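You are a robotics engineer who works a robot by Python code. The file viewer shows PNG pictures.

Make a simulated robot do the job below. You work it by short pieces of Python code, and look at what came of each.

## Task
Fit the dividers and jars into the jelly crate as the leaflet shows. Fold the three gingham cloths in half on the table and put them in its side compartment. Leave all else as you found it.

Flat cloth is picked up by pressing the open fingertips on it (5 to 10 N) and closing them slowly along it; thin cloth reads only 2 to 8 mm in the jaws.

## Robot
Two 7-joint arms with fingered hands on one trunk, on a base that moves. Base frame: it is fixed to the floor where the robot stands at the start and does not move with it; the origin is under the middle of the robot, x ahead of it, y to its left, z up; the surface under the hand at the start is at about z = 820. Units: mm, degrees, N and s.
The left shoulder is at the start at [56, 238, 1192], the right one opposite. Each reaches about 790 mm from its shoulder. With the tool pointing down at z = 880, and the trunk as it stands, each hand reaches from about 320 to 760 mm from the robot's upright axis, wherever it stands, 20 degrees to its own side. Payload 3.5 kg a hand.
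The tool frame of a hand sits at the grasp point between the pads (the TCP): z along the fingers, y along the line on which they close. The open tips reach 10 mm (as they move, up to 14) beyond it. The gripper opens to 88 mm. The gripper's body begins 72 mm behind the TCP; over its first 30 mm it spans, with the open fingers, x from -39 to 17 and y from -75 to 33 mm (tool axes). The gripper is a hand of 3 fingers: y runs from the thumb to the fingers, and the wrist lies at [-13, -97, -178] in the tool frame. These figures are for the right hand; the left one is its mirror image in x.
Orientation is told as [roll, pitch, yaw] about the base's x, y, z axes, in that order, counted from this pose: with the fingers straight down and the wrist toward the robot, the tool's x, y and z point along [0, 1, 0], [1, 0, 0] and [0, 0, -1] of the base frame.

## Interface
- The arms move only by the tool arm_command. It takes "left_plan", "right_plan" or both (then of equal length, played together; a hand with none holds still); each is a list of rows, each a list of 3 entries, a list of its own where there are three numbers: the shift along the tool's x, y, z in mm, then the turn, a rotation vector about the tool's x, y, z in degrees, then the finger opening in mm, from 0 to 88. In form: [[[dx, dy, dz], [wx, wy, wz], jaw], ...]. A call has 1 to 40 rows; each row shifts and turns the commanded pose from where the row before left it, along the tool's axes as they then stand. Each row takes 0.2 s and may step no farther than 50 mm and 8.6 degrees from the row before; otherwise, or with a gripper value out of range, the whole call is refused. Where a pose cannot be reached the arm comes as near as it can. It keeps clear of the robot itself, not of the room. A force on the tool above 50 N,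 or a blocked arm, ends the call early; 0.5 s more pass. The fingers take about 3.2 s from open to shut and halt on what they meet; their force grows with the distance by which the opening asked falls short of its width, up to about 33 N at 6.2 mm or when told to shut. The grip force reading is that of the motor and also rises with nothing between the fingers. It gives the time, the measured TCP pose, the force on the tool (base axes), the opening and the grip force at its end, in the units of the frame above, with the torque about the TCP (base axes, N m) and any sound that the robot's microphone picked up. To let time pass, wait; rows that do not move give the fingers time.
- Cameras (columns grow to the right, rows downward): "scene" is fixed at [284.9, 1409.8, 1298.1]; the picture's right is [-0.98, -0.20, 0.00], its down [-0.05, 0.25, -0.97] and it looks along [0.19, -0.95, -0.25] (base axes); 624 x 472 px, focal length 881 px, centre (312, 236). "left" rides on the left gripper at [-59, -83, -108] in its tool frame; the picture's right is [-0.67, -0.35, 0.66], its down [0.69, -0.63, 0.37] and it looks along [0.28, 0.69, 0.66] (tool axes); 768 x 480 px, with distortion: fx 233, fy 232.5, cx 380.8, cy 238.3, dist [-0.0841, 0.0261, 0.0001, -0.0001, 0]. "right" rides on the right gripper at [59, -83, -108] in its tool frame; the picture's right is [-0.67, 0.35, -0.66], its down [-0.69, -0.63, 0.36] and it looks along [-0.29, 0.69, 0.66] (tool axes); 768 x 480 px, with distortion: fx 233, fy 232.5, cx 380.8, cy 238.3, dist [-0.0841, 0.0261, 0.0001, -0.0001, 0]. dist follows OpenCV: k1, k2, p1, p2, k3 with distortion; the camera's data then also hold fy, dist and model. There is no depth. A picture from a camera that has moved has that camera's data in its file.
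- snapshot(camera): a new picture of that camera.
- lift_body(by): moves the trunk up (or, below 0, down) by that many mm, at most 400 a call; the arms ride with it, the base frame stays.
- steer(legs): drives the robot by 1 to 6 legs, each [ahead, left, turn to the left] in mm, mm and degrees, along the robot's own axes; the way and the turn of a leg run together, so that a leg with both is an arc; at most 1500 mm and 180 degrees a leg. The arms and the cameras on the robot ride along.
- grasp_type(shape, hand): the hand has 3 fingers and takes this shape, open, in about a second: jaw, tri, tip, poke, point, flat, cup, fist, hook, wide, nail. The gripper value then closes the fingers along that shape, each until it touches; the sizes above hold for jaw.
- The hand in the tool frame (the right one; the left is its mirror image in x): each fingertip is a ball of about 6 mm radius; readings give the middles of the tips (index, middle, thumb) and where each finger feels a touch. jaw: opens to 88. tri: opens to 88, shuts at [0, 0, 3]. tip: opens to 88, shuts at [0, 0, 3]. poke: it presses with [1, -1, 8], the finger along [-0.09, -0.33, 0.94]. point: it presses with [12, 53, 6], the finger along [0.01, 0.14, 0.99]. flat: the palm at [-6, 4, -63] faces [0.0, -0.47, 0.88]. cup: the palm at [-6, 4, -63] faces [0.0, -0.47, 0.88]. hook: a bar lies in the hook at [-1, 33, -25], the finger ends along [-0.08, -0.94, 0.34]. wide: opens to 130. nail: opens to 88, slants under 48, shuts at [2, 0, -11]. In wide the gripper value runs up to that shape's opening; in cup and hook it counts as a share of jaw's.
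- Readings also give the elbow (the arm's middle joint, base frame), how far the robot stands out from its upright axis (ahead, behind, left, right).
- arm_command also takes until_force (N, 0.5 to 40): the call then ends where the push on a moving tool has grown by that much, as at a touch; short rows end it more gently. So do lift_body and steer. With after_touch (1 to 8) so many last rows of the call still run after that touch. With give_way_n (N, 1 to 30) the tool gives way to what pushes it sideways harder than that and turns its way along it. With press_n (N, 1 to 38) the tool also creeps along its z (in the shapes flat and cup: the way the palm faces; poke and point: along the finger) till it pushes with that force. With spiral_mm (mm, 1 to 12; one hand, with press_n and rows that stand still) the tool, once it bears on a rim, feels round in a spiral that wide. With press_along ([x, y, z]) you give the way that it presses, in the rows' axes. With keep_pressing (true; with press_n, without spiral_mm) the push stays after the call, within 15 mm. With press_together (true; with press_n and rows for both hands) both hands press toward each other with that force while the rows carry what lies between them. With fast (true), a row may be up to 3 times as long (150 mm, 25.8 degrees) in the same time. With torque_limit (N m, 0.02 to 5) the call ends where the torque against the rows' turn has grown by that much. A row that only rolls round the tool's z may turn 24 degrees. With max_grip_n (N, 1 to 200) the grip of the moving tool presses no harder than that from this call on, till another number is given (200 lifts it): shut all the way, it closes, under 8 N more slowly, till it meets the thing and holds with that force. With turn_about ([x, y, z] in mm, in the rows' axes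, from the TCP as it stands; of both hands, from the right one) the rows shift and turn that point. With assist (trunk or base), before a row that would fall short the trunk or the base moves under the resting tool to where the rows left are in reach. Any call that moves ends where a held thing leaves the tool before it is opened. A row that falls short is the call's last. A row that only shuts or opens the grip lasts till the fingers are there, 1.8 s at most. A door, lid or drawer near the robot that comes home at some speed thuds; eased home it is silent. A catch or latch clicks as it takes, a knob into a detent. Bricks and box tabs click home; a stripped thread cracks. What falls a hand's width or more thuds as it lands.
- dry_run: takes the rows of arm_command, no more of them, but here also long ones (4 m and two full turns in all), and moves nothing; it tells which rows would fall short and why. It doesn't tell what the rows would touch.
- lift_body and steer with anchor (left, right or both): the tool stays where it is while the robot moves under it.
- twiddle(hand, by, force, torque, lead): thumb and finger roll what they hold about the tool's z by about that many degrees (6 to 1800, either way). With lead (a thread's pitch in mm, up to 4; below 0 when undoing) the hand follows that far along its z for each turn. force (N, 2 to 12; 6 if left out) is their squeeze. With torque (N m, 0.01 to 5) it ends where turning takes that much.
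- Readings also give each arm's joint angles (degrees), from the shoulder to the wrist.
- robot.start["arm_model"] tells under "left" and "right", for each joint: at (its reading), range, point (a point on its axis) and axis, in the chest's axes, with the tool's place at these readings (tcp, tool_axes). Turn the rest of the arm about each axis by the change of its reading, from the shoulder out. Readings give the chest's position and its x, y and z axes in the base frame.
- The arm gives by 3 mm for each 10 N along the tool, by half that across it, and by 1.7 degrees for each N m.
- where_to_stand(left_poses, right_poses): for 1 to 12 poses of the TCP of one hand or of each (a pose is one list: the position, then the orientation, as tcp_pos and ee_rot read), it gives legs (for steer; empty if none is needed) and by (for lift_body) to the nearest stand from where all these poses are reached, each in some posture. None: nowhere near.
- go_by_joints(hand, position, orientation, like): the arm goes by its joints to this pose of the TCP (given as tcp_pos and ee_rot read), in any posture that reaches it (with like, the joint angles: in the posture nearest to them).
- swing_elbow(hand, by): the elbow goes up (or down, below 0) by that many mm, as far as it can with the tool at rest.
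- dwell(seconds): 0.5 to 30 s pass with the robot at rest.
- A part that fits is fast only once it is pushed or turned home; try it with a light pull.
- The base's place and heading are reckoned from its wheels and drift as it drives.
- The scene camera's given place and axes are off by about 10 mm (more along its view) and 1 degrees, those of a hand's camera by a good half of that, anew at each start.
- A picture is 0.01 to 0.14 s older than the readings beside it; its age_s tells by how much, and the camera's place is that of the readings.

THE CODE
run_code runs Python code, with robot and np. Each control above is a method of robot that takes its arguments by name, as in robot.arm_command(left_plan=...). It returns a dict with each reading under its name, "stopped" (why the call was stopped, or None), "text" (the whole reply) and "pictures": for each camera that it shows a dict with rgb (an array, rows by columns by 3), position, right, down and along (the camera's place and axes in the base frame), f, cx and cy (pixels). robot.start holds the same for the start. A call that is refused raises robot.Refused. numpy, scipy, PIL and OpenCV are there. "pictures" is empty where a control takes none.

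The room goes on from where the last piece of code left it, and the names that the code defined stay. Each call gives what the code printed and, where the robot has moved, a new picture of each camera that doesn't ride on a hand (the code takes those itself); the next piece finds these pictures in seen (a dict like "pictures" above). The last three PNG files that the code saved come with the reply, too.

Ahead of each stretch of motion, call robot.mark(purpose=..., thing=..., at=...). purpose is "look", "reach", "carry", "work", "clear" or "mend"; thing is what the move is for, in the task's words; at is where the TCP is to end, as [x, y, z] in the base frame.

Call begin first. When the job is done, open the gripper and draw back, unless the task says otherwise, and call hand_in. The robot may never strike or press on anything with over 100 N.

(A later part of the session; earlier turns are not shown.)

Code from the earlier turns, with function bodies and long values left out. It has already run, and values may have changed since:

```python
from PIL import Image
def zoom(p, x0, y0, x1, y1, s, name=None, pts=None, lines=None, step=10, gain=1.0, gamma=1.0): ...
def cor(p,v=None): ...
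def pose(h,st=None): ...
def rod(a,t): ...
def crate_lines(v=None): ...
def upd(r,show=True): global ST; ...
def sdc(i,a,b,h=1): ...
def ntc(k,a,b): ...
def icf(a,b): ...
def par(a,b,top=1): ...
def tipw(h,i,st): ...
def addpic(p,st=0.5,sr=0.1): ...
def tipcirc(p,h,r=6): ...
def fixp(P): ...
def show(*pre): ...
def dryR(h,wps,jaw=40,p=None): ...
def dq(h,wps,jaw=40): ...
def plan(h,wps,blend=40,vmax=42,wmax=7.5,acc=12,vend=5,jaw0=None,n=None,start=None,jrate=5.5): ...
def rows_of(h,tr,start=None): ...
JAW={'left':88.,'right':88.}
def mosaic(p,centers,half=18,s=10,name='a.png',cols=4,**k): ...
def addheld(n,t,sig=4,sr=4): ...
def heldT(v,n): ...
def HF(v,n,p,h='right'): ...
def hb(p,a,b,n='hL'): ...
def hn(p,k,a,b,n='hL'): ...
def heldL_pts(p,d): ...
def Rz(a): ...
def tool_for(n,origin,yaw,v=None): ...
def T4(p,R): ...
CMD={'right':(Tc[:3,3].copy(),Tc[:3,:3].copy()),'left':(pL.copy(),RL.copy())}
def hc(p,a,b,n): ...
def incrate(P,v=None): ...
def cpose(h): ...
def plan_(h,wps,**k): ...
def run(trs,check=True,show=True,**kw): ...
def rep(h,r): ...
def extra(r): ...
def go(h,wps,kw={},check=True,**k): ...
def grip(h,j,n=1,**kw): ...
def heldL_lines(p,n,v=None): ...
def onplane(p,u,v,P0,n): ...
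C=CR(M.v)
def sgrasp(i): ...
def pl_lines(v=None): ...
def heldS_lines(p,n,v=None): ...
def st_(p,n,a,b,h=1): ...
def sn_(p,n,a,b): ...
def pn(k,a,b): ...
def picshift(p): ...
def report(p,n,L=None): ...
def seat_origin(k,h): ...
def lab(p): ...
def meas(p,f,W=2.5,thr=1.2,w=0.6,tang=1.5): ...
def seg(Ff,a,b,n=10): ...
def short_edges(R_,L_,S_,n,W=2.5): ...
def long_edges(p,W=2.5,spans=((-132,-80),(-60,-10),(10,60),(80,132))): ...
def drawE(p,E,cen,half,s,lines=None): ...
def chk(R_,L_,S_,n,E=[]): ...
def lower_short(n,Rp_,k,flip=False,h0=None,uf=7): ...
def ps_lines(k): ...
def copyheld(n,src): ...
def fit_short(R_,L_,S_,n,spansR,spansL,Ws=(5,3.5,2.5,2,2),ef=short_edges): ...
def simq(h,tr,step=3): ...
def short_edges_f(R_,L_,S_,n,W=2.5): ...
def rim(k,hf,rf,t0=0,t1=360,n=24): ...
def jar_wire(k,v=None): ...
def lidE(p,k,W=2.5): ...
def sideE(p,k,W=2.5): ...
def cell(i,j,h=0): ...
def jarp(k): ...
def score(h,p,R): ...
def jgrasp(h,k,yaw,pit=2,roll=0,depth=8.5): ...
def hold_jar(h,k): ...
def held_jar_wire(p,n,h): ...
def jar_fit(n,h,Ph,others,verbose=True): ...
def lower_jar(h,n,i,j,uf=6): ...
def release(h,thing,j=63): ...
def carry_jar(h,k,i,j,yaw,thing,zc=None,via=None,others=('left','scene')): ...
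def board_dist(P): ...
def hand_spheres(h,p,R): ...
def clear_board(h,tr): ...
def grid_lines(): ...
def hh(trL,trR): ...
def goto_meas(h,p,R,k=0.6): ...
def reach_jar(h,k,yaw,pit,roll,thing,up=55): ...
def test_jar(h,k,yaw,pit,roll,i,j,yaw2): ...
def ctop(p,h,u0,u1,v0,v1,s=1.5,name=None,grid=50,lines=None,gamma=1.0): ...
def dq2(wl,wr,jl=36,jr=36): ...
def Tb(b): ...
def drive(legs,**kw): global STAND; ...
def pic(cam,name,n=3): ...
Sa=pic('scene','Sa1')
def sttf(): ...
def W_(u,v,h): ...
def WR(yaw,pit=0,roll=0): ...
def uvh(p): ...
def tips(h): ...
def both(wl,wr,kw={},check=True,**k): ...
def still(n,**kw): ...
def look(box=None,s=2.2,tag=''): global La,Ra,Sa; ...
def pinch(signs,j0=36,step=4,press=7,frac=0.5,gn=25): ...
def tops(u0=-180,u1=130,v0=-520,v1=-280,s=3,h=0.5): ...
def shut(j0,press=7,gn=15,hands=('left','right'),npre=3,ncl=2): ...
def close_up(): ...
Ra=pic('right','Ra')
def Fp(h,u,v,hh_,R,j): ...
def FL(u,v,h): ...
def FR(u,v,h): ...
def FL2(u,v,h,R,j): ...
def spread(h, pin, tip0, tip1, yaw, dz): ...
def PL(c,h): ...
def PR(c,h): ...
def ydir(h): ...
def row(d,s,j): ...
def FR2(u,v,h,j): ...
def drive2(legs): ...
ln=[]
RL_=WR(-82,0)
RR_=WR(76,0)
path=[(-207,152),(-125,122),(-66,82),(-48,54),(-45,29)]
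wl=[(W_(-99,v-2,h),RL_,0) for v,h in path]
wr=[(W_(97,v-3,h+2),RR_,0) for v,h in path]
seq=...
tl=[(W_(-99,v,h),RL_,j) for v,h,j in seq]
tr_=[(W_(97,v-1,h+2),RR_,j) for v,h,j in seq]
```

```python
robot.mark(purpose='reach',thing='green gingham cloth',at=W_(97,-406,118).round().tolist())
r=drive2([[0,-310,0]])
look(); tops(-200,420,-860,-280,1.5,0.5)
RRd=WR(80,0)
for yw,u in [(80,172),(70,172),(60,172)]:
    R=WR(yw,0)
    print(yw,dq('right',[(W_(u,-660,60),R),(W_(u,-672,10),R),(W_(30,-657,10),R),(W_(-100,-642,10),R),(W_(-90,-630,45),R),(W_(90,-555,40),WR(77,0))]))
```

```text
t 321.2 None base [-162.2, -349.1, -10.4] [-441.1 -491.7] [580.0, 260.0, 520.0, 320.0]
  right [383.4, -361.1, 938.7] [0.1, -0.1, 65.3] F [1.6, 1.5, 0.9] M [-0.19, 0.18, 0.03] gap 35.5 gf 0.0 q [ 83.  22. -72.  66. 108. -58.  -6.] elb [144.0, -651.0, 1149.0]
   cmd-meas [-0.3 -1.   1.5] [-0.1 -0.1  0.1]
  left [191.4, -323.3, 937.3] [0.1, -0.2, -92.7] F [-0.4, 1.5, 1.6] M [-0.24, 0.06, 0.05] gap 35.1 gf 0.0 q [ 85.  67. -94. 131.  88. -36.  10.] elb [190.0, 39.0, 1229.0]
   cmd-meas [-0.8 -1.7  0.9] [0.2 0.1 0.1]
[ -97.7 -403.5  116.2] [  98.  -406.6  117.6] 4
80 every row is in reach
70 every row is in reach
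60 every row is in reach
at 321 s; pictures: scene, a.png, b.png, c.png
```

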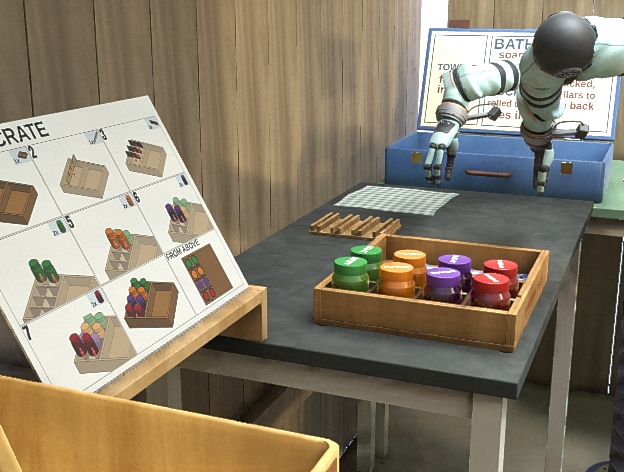

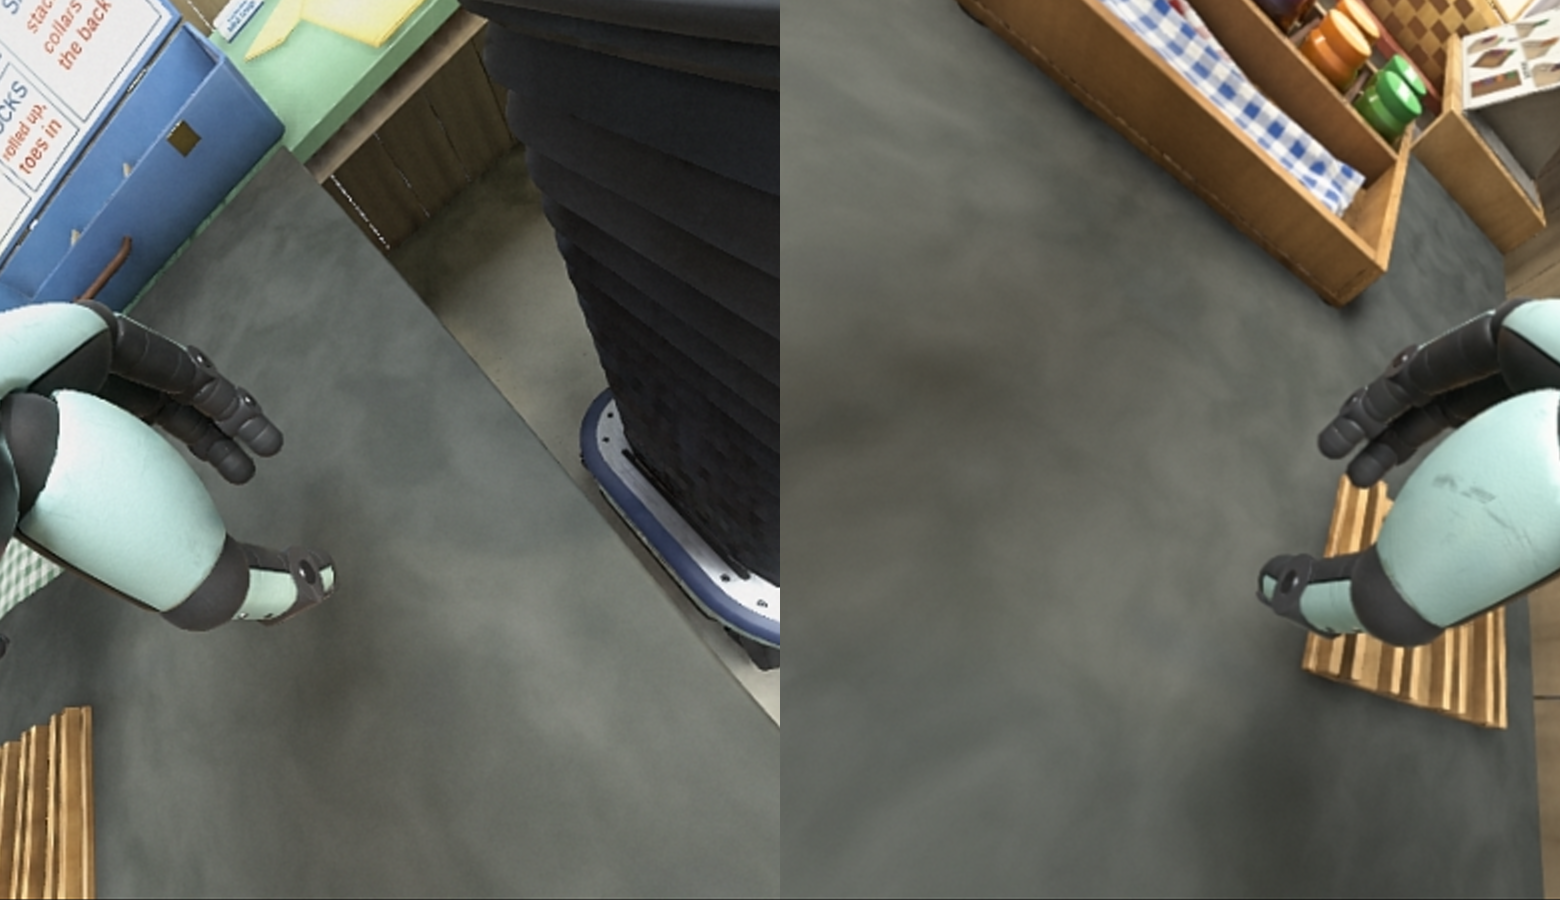

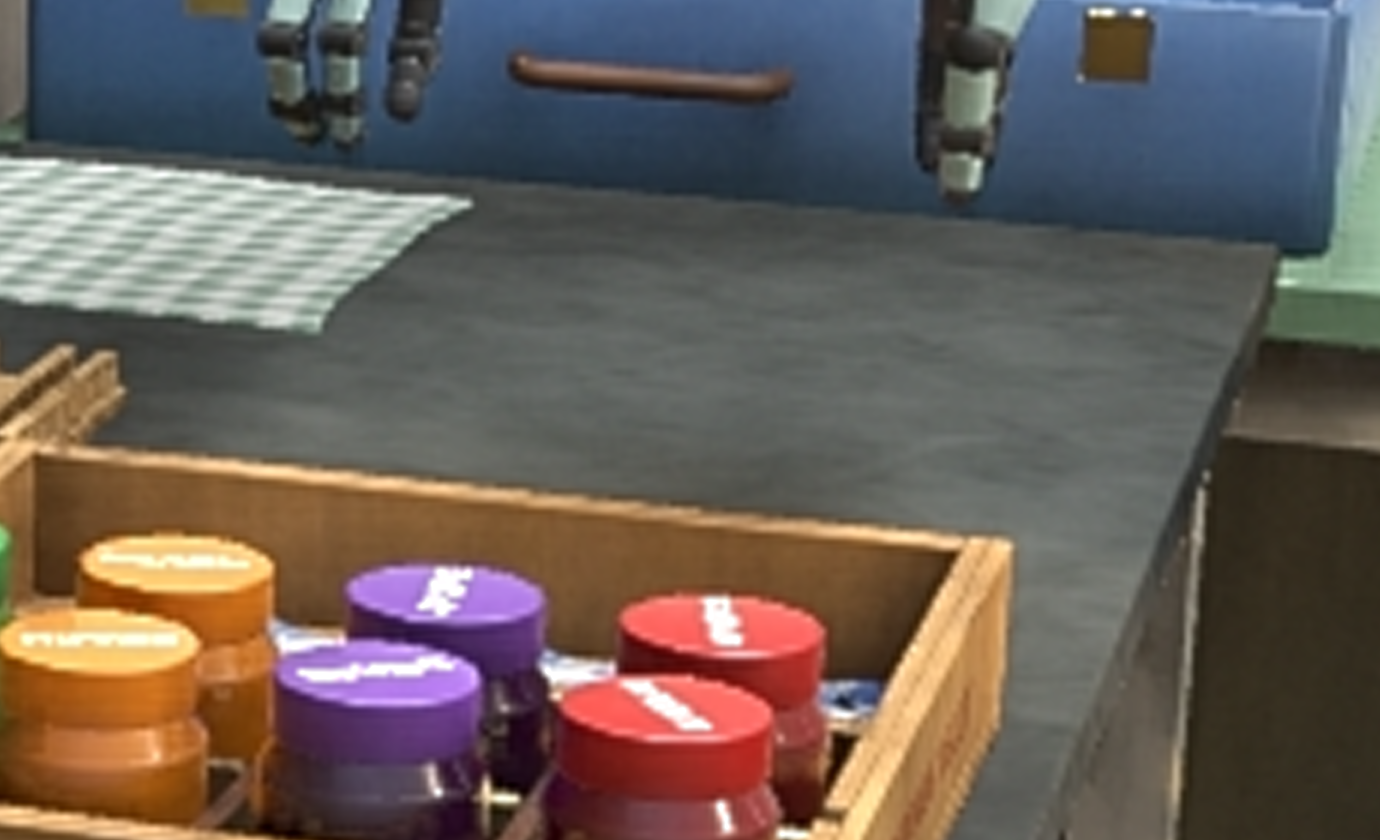

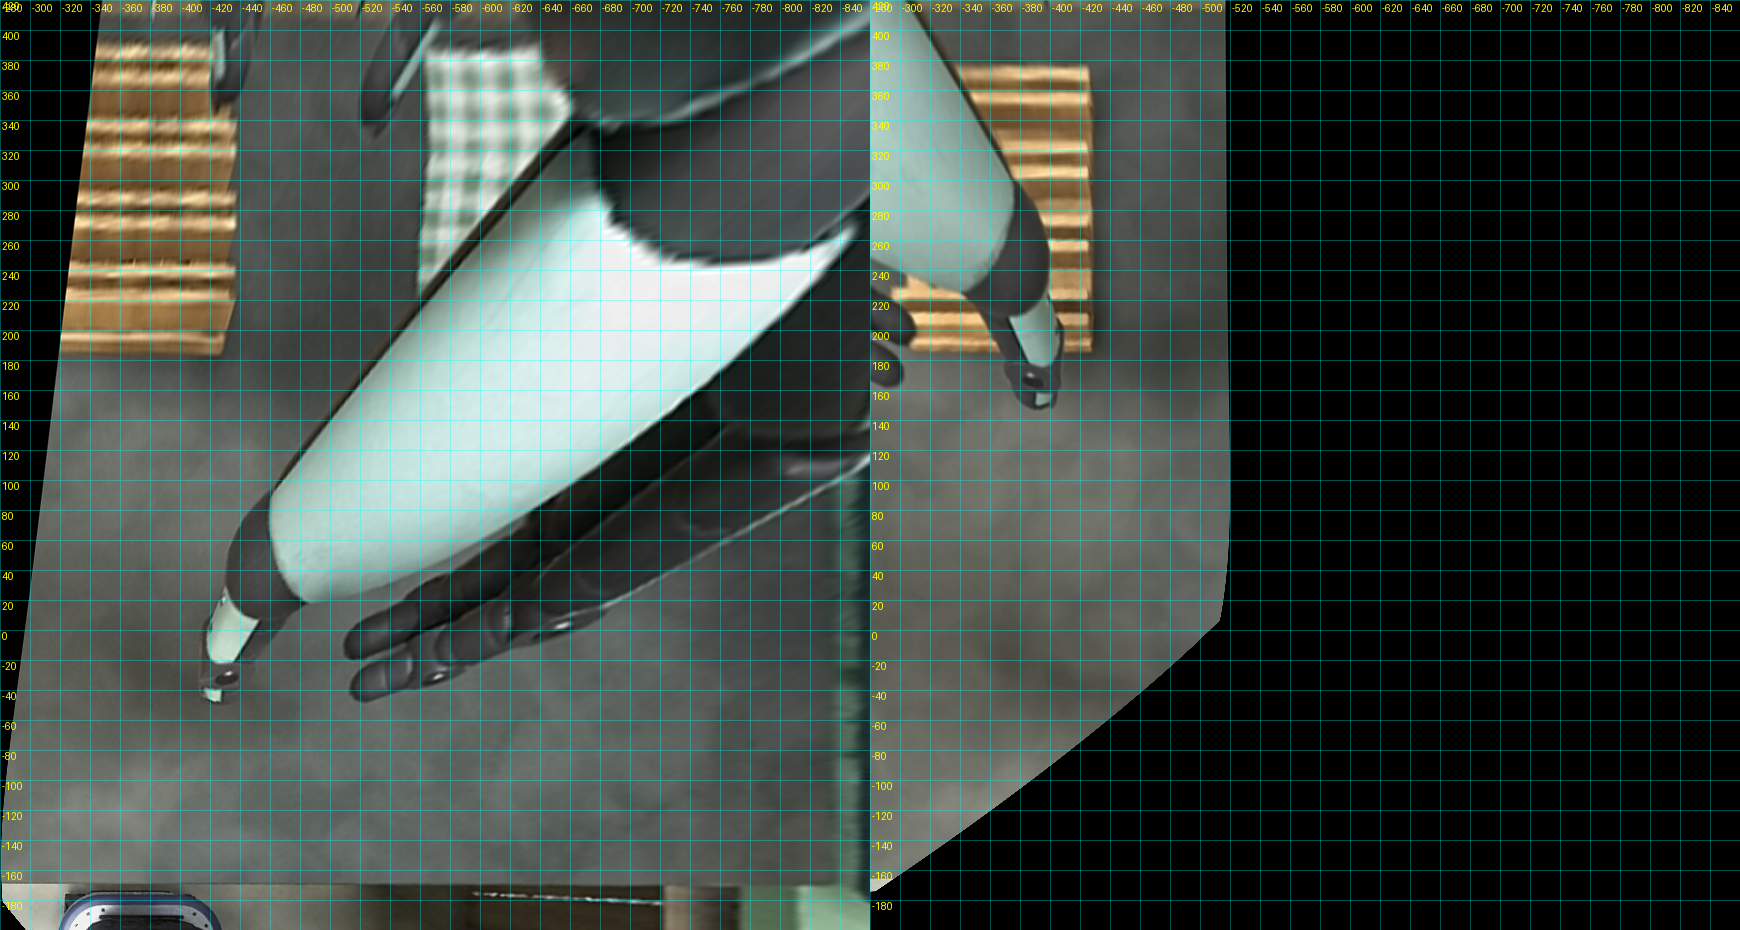

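```python
RRd=WR(77,0.3)
wr=[(W_(160,-630,78),RRd,72),(W_(176,-679,38),RRd,80),(W_(176,-679,13),RRd,80)]
robot.mark(purpose='reach',thing='green gingham cloth',at=wr[-1][0].round().tolist())
r=go('right',wr,blend=[50,15],vmax=38,acc=8)
print(uvh(pose('right')[0]),tips('right').round(1),r['right_fingertips'])
look(); tops(100,420,-860,-500,2.5,0.5)
```

```text
t 324.9 stopped: None 13 rows
  right [411.8, -640.0, 832.3] [0.2, -0.4, 66.9] F [2.6, 1.1, 0.5] M [-0.3, 0.48, 0.38] gap 81.5 gf 0.0 q [ 67.  30. -55.  31. 129. -76. -58.] elb [107.0, -711.0, 1091.0]
    err [ 0.1  2.9 -1.9] [0.2 0.1 0.1]
[ 175.5 -676.    11.2] [[ 180.9 -629.9    8. ]
 [ 195.8 -632.8    8.2]
 [ 165.1 -721.3    8.6]] [[5.0, 46.2, 3.5], [-10.2, 46.6, 3.3], [0.0, -46.5, 2.2]]
at 325 s; pictures: scene, a.png, b.png, c.png
```

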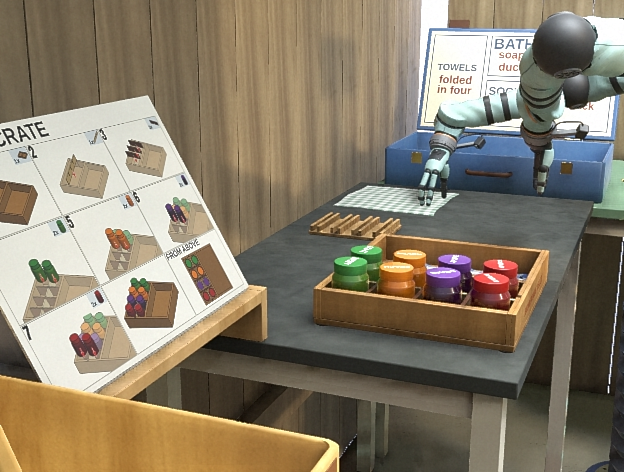

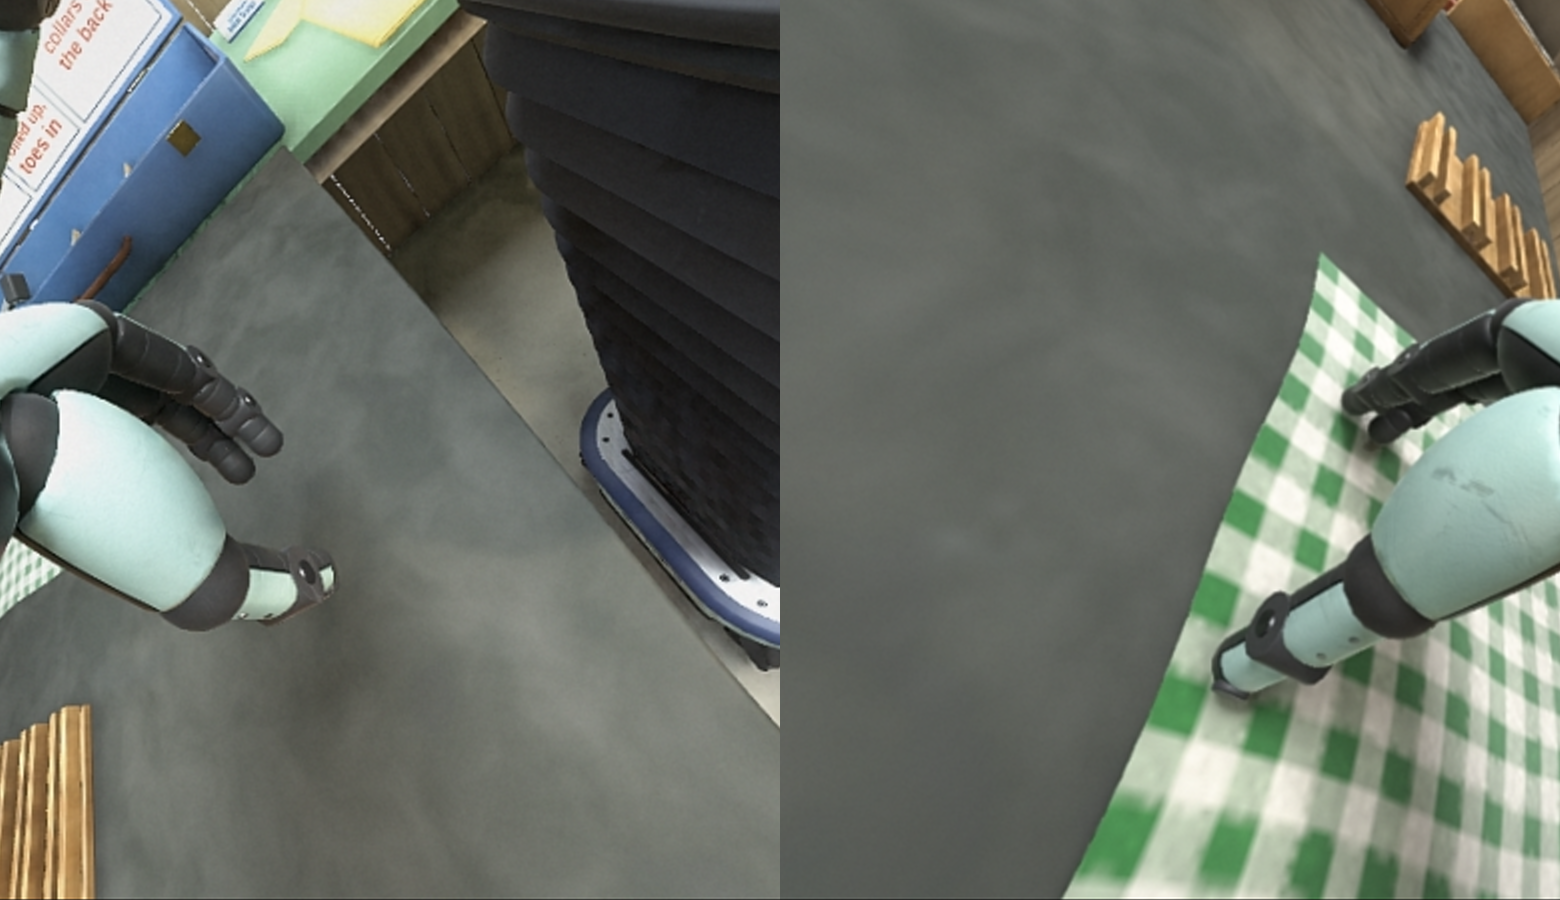

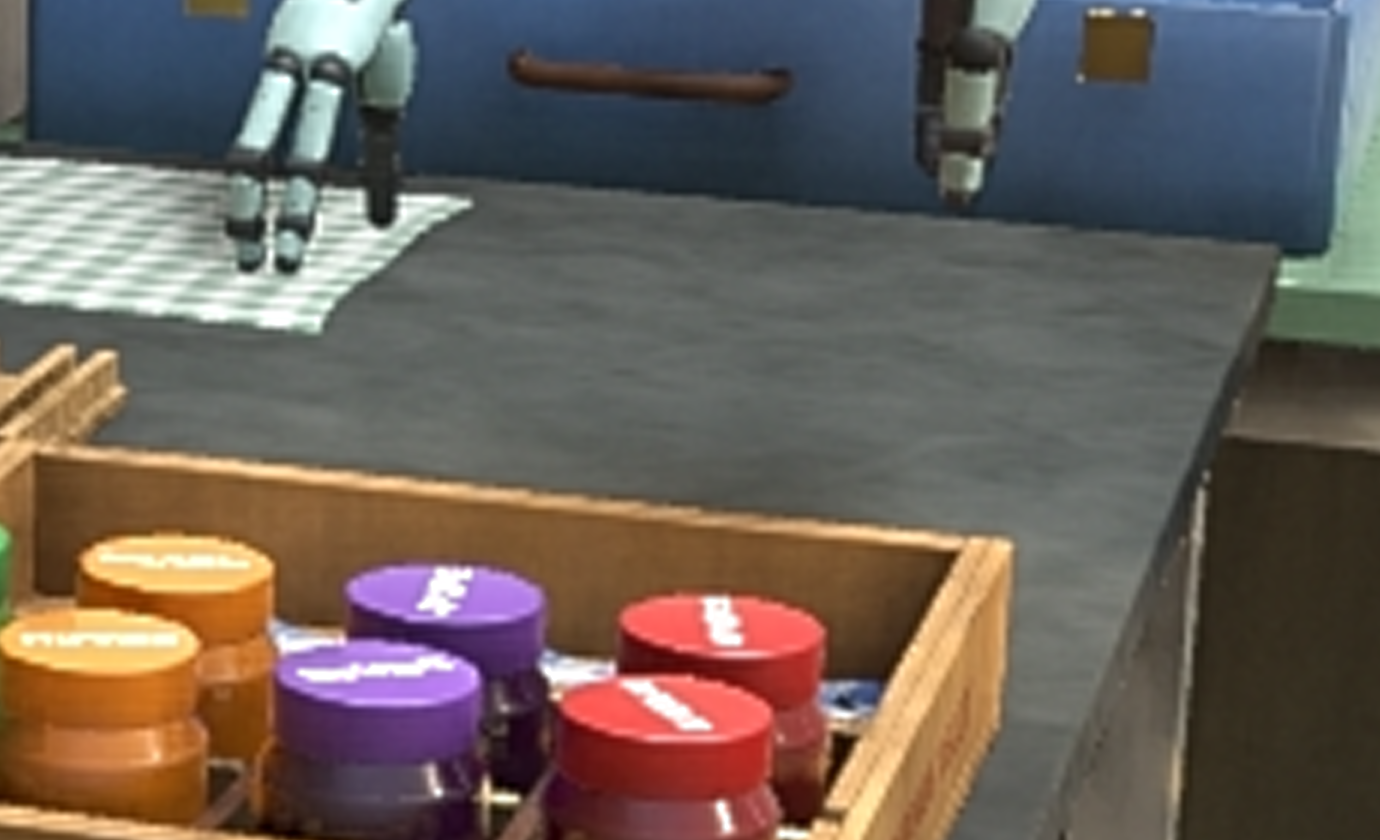

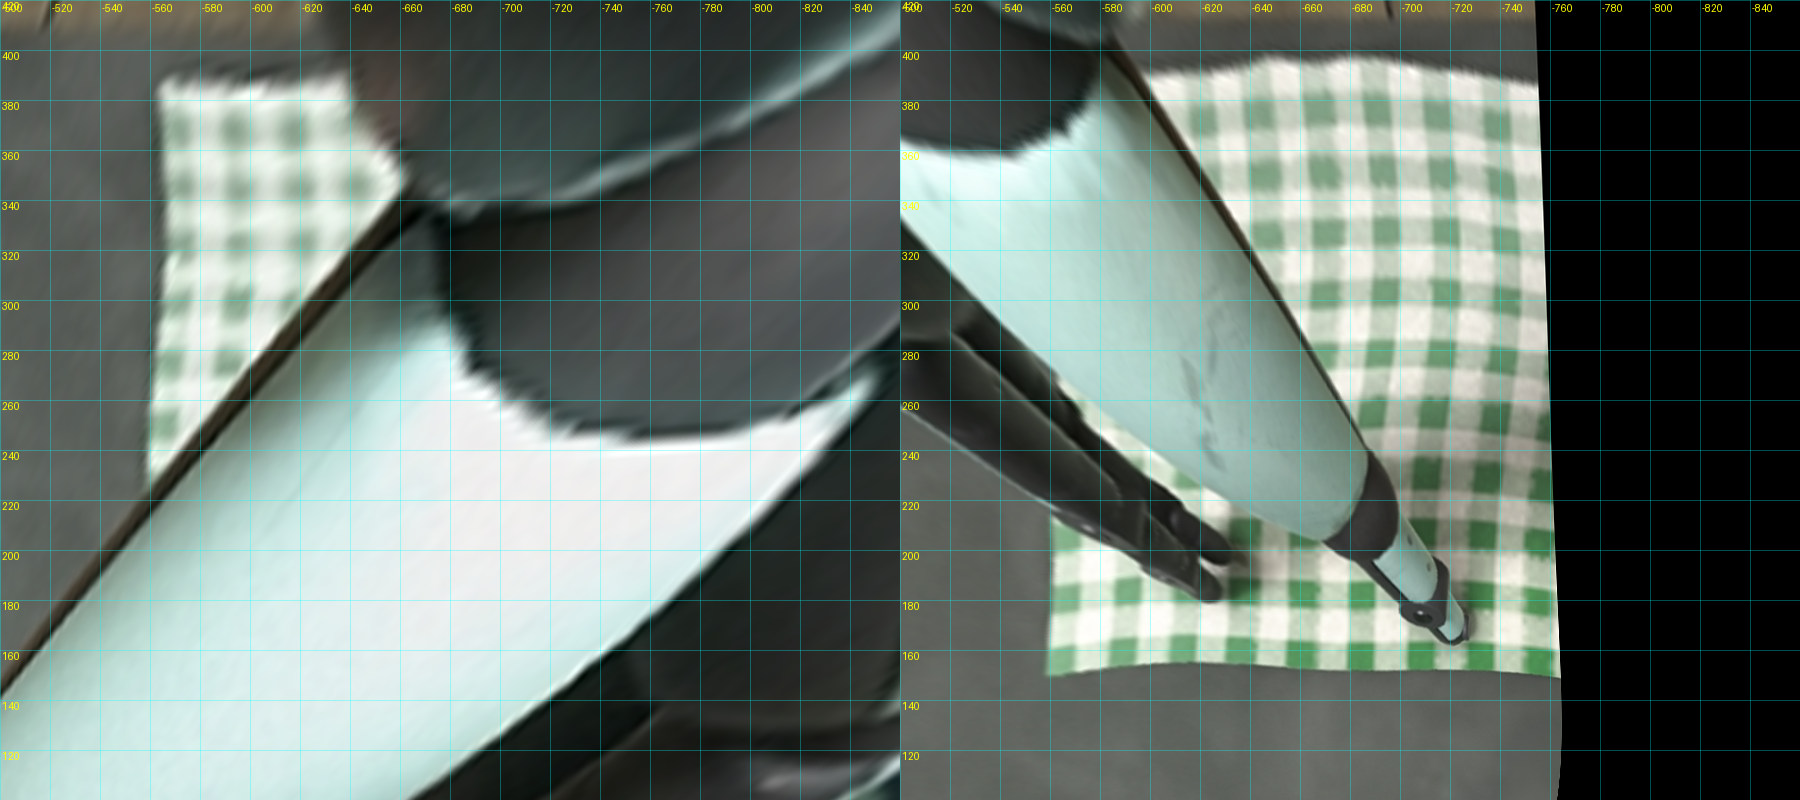

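```python
look()
print(uvh(pose('right')[0]), uvh(pose('left')[0]), JAW)
```

```text
[ 175.5 -676.    11.2] [ -97.9 -402.5  116. ] {'left': 36, 'right': 80.0}
at 325 s; pictures: a.png, b.png
```

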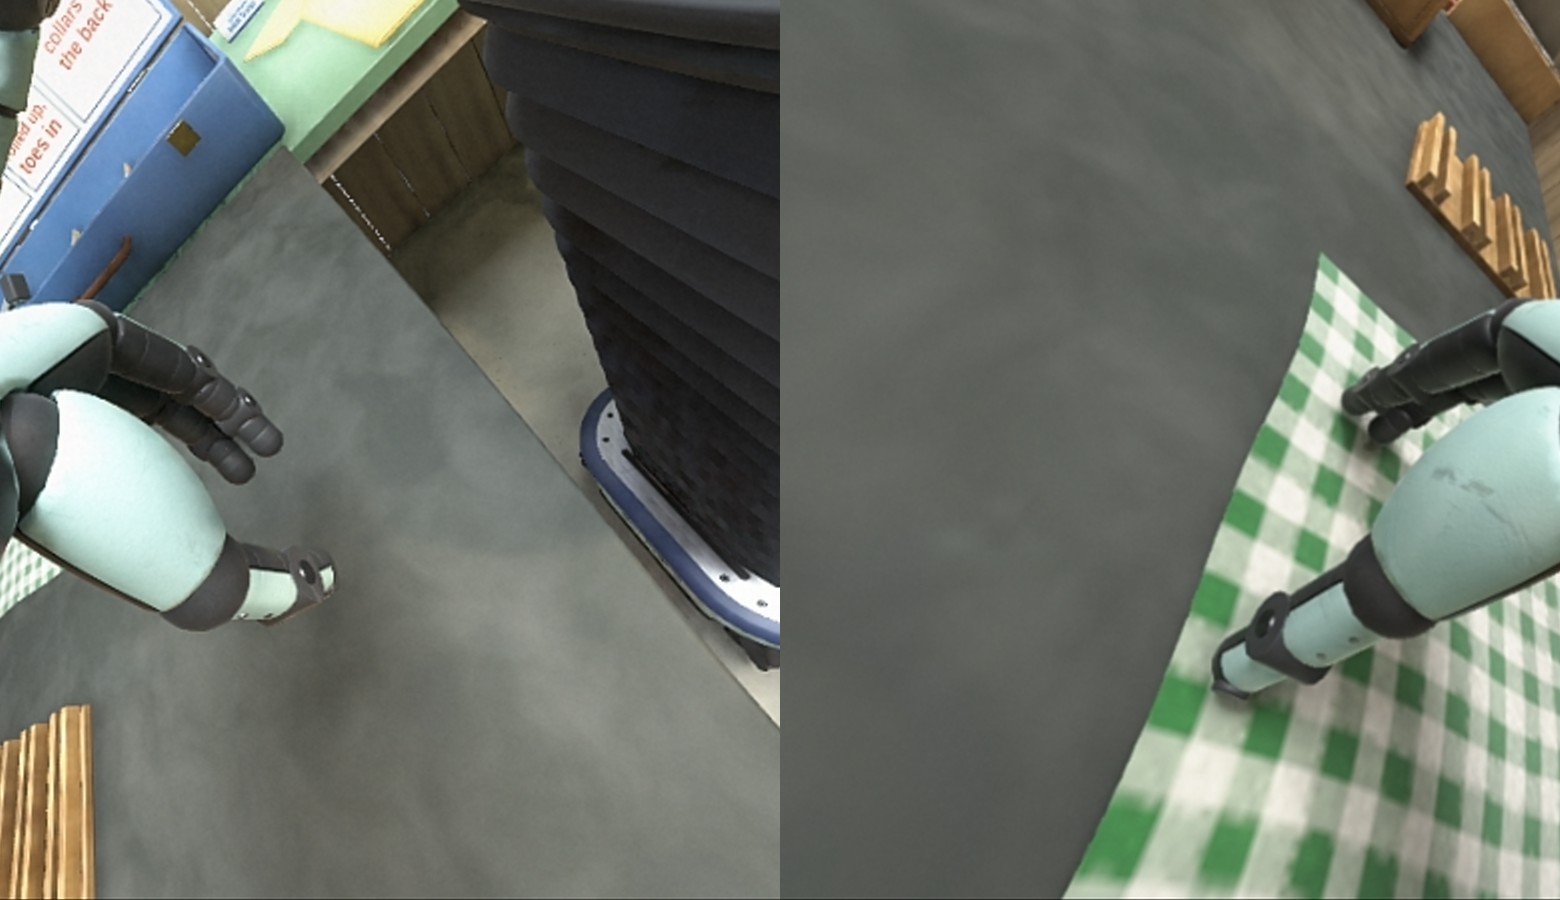

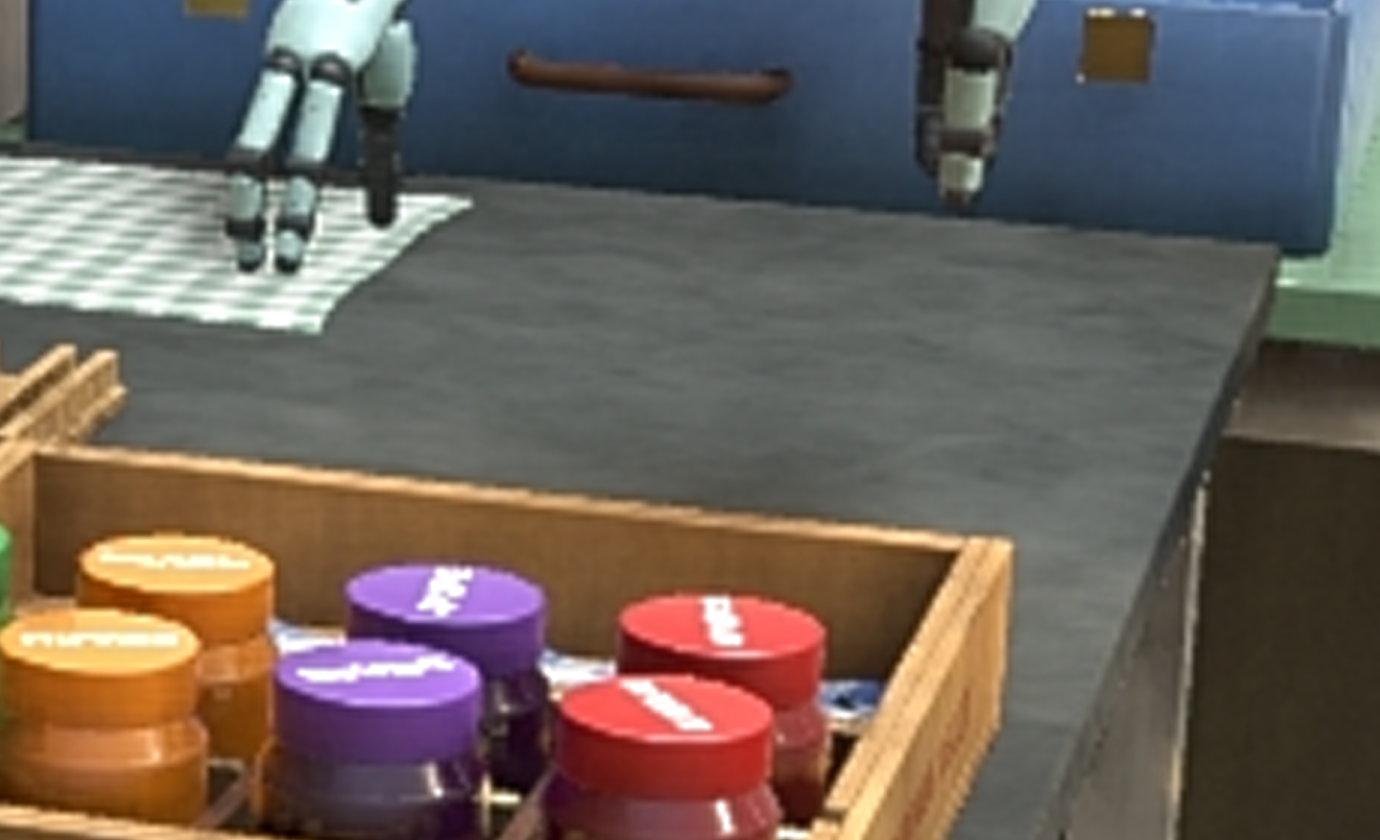

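```python
p0,R0=CMD['right']; print(uvh(p0), tips('right'))
hz=uvh(p0)[2]
tgt=W_(-98,-643,hz)
tr=plan_('right',[(tgt,RRd,80)],vmax=20,acc=4)
tr=[(p0.copy(),R0.copy(),80)]*3+tr
print(len(tr))
print(robot.dry_run(right_plan=rows_of('right',tr,start=CMD['right']))['text'])
print(hh([ (CMD['left'][0],CMD['left'][1],36)]*len(tr),tr))
```

```text
[ 175.9 -678.9   13.1] [[ 180.9 -629.9    8. ]
 [ 195.8 -632.8    8.2]
 [ 165.1 -721.3    8.6]]
20
every row is in reach
right fingertips at the last pose, as now bent (base frame): [[161.0, -511.0, 829.0], [176.0, -517.0, 828.0], [130.0, -598.0, 830.0]]
133.5807392472825
at 325 s; pictures: scene
```

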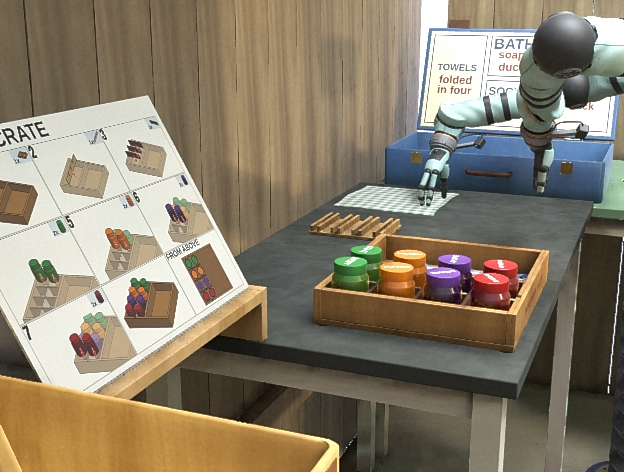

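```python
robot.mark(purpose='carry',thing='green gingham cloth',at=[float(x) for x in tgt])
r=run({'right':tr},press_n=6)
print(uvh(pose('right')[0]),tips('right'),r.get('right_touch'))
look(); tops(-180,200,-840,-480,2)
```

```text
t 329.3 stopped: None 20 rows
  right [149.4, -555.4, 829.2] [-0.1, -1.0, 66.5] F [7.2, -0.9, 6.9] M [0.02, 0.16, 0.2] gap 78.3 gf 0.1 q [ 39.  66. -62. 122.  83. -47.  -7.] elb [-64.0, -859.0, 1086.0]
    err [ 1.   3.4 -5.1] [ 0.6 -0.4 -0.3]
[ -97.8 -639.4    8.1] [[ -92.2 -594.2    6.2]
 [ -78.9 -597.5    6.3]
 [-108.5 -684.6    5.1]] None
at 329 s; pictures: scene, a.png, b.png, c.png
```

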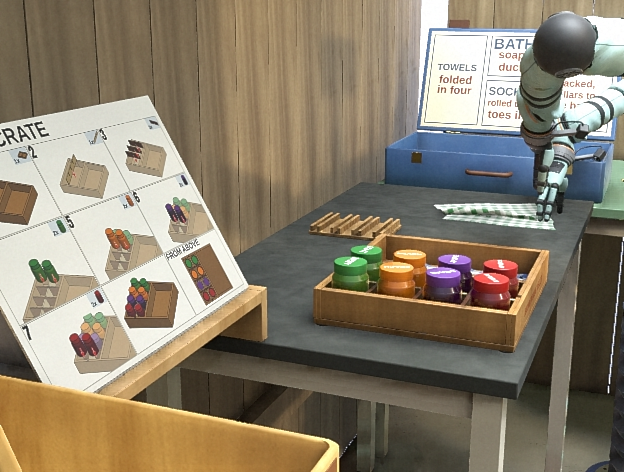

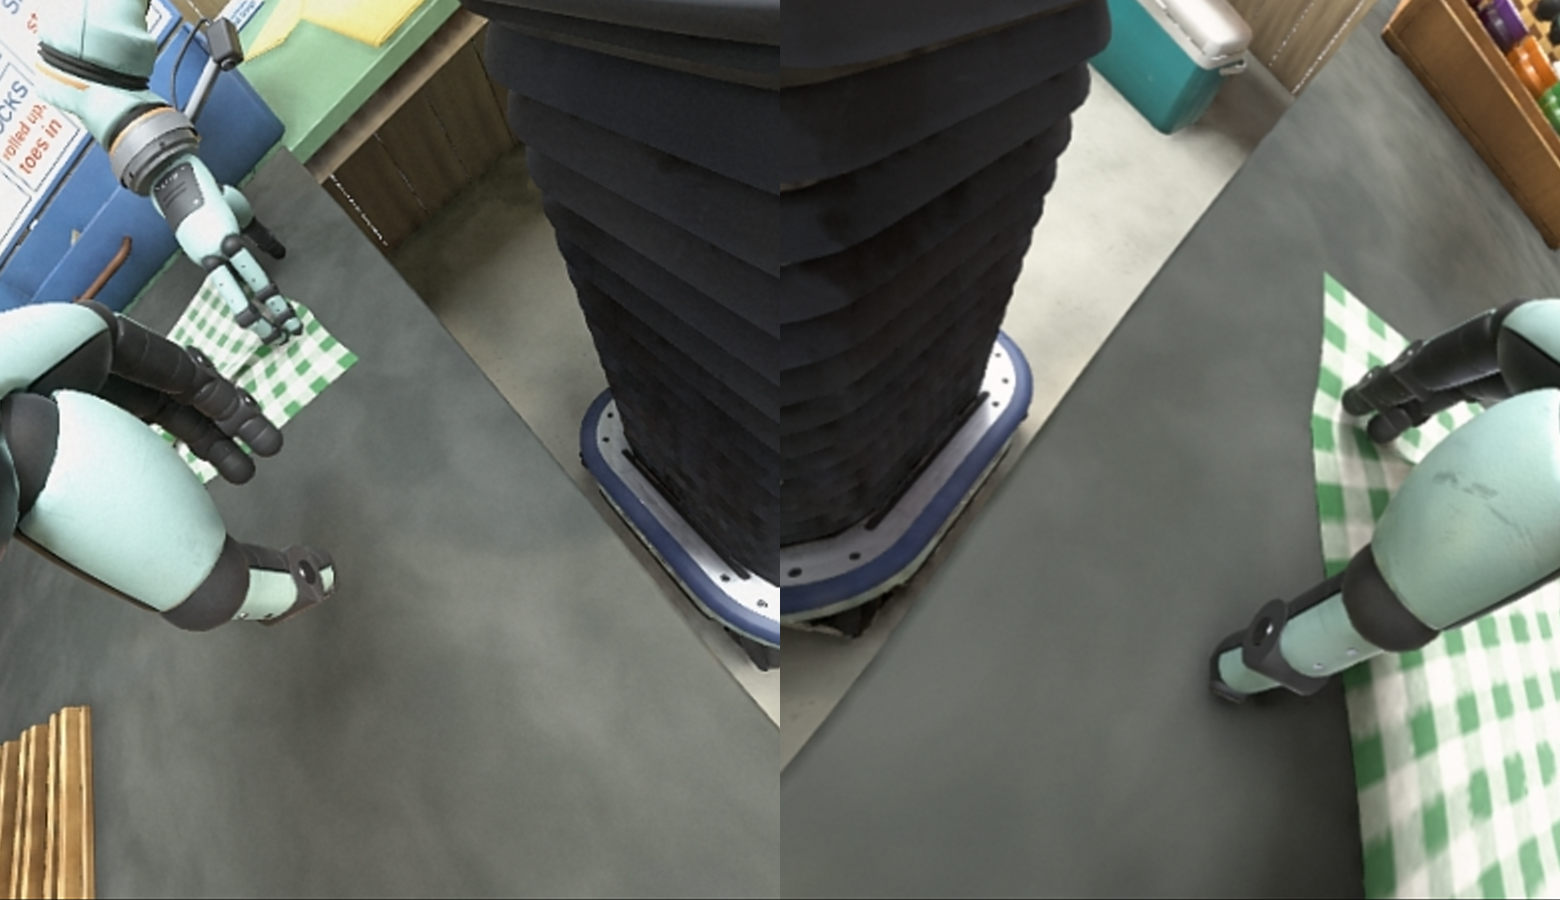

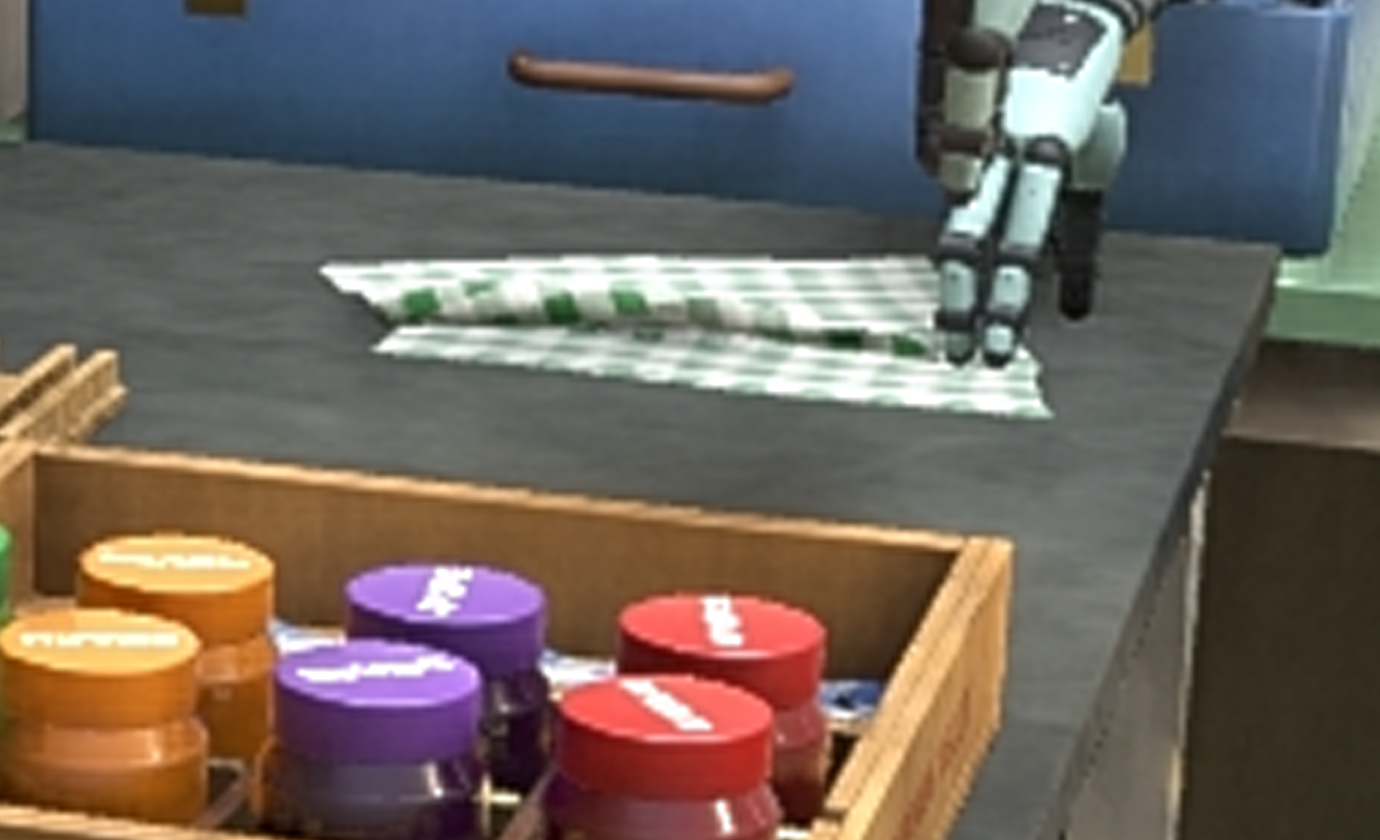

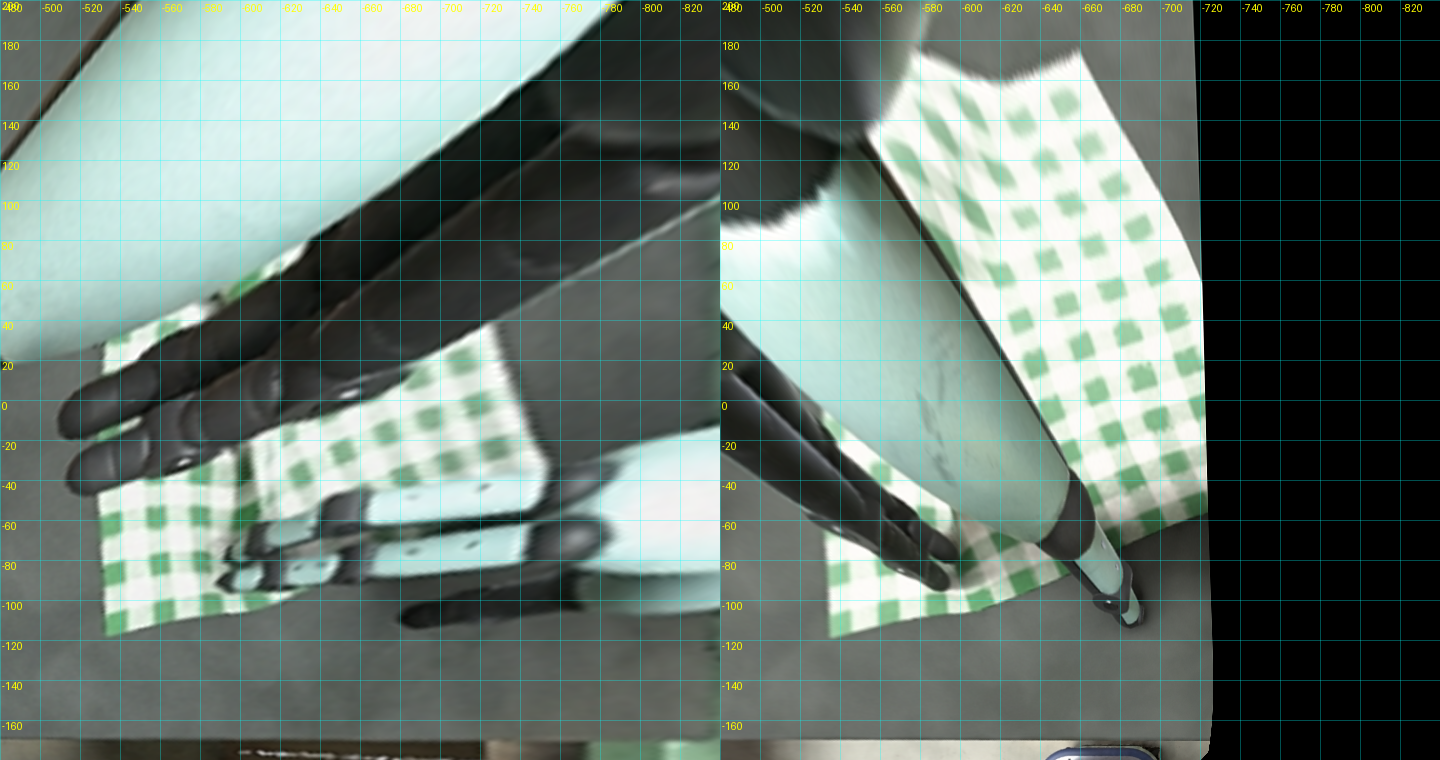

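```python
zoom(Sa,425,195,565,235,11,'b.png',step=10)
zoom(Ra,330,150,768,480,3.4,'a.png',step=50)
```

```text
at 329 s; pictures: b.png, a.png
```

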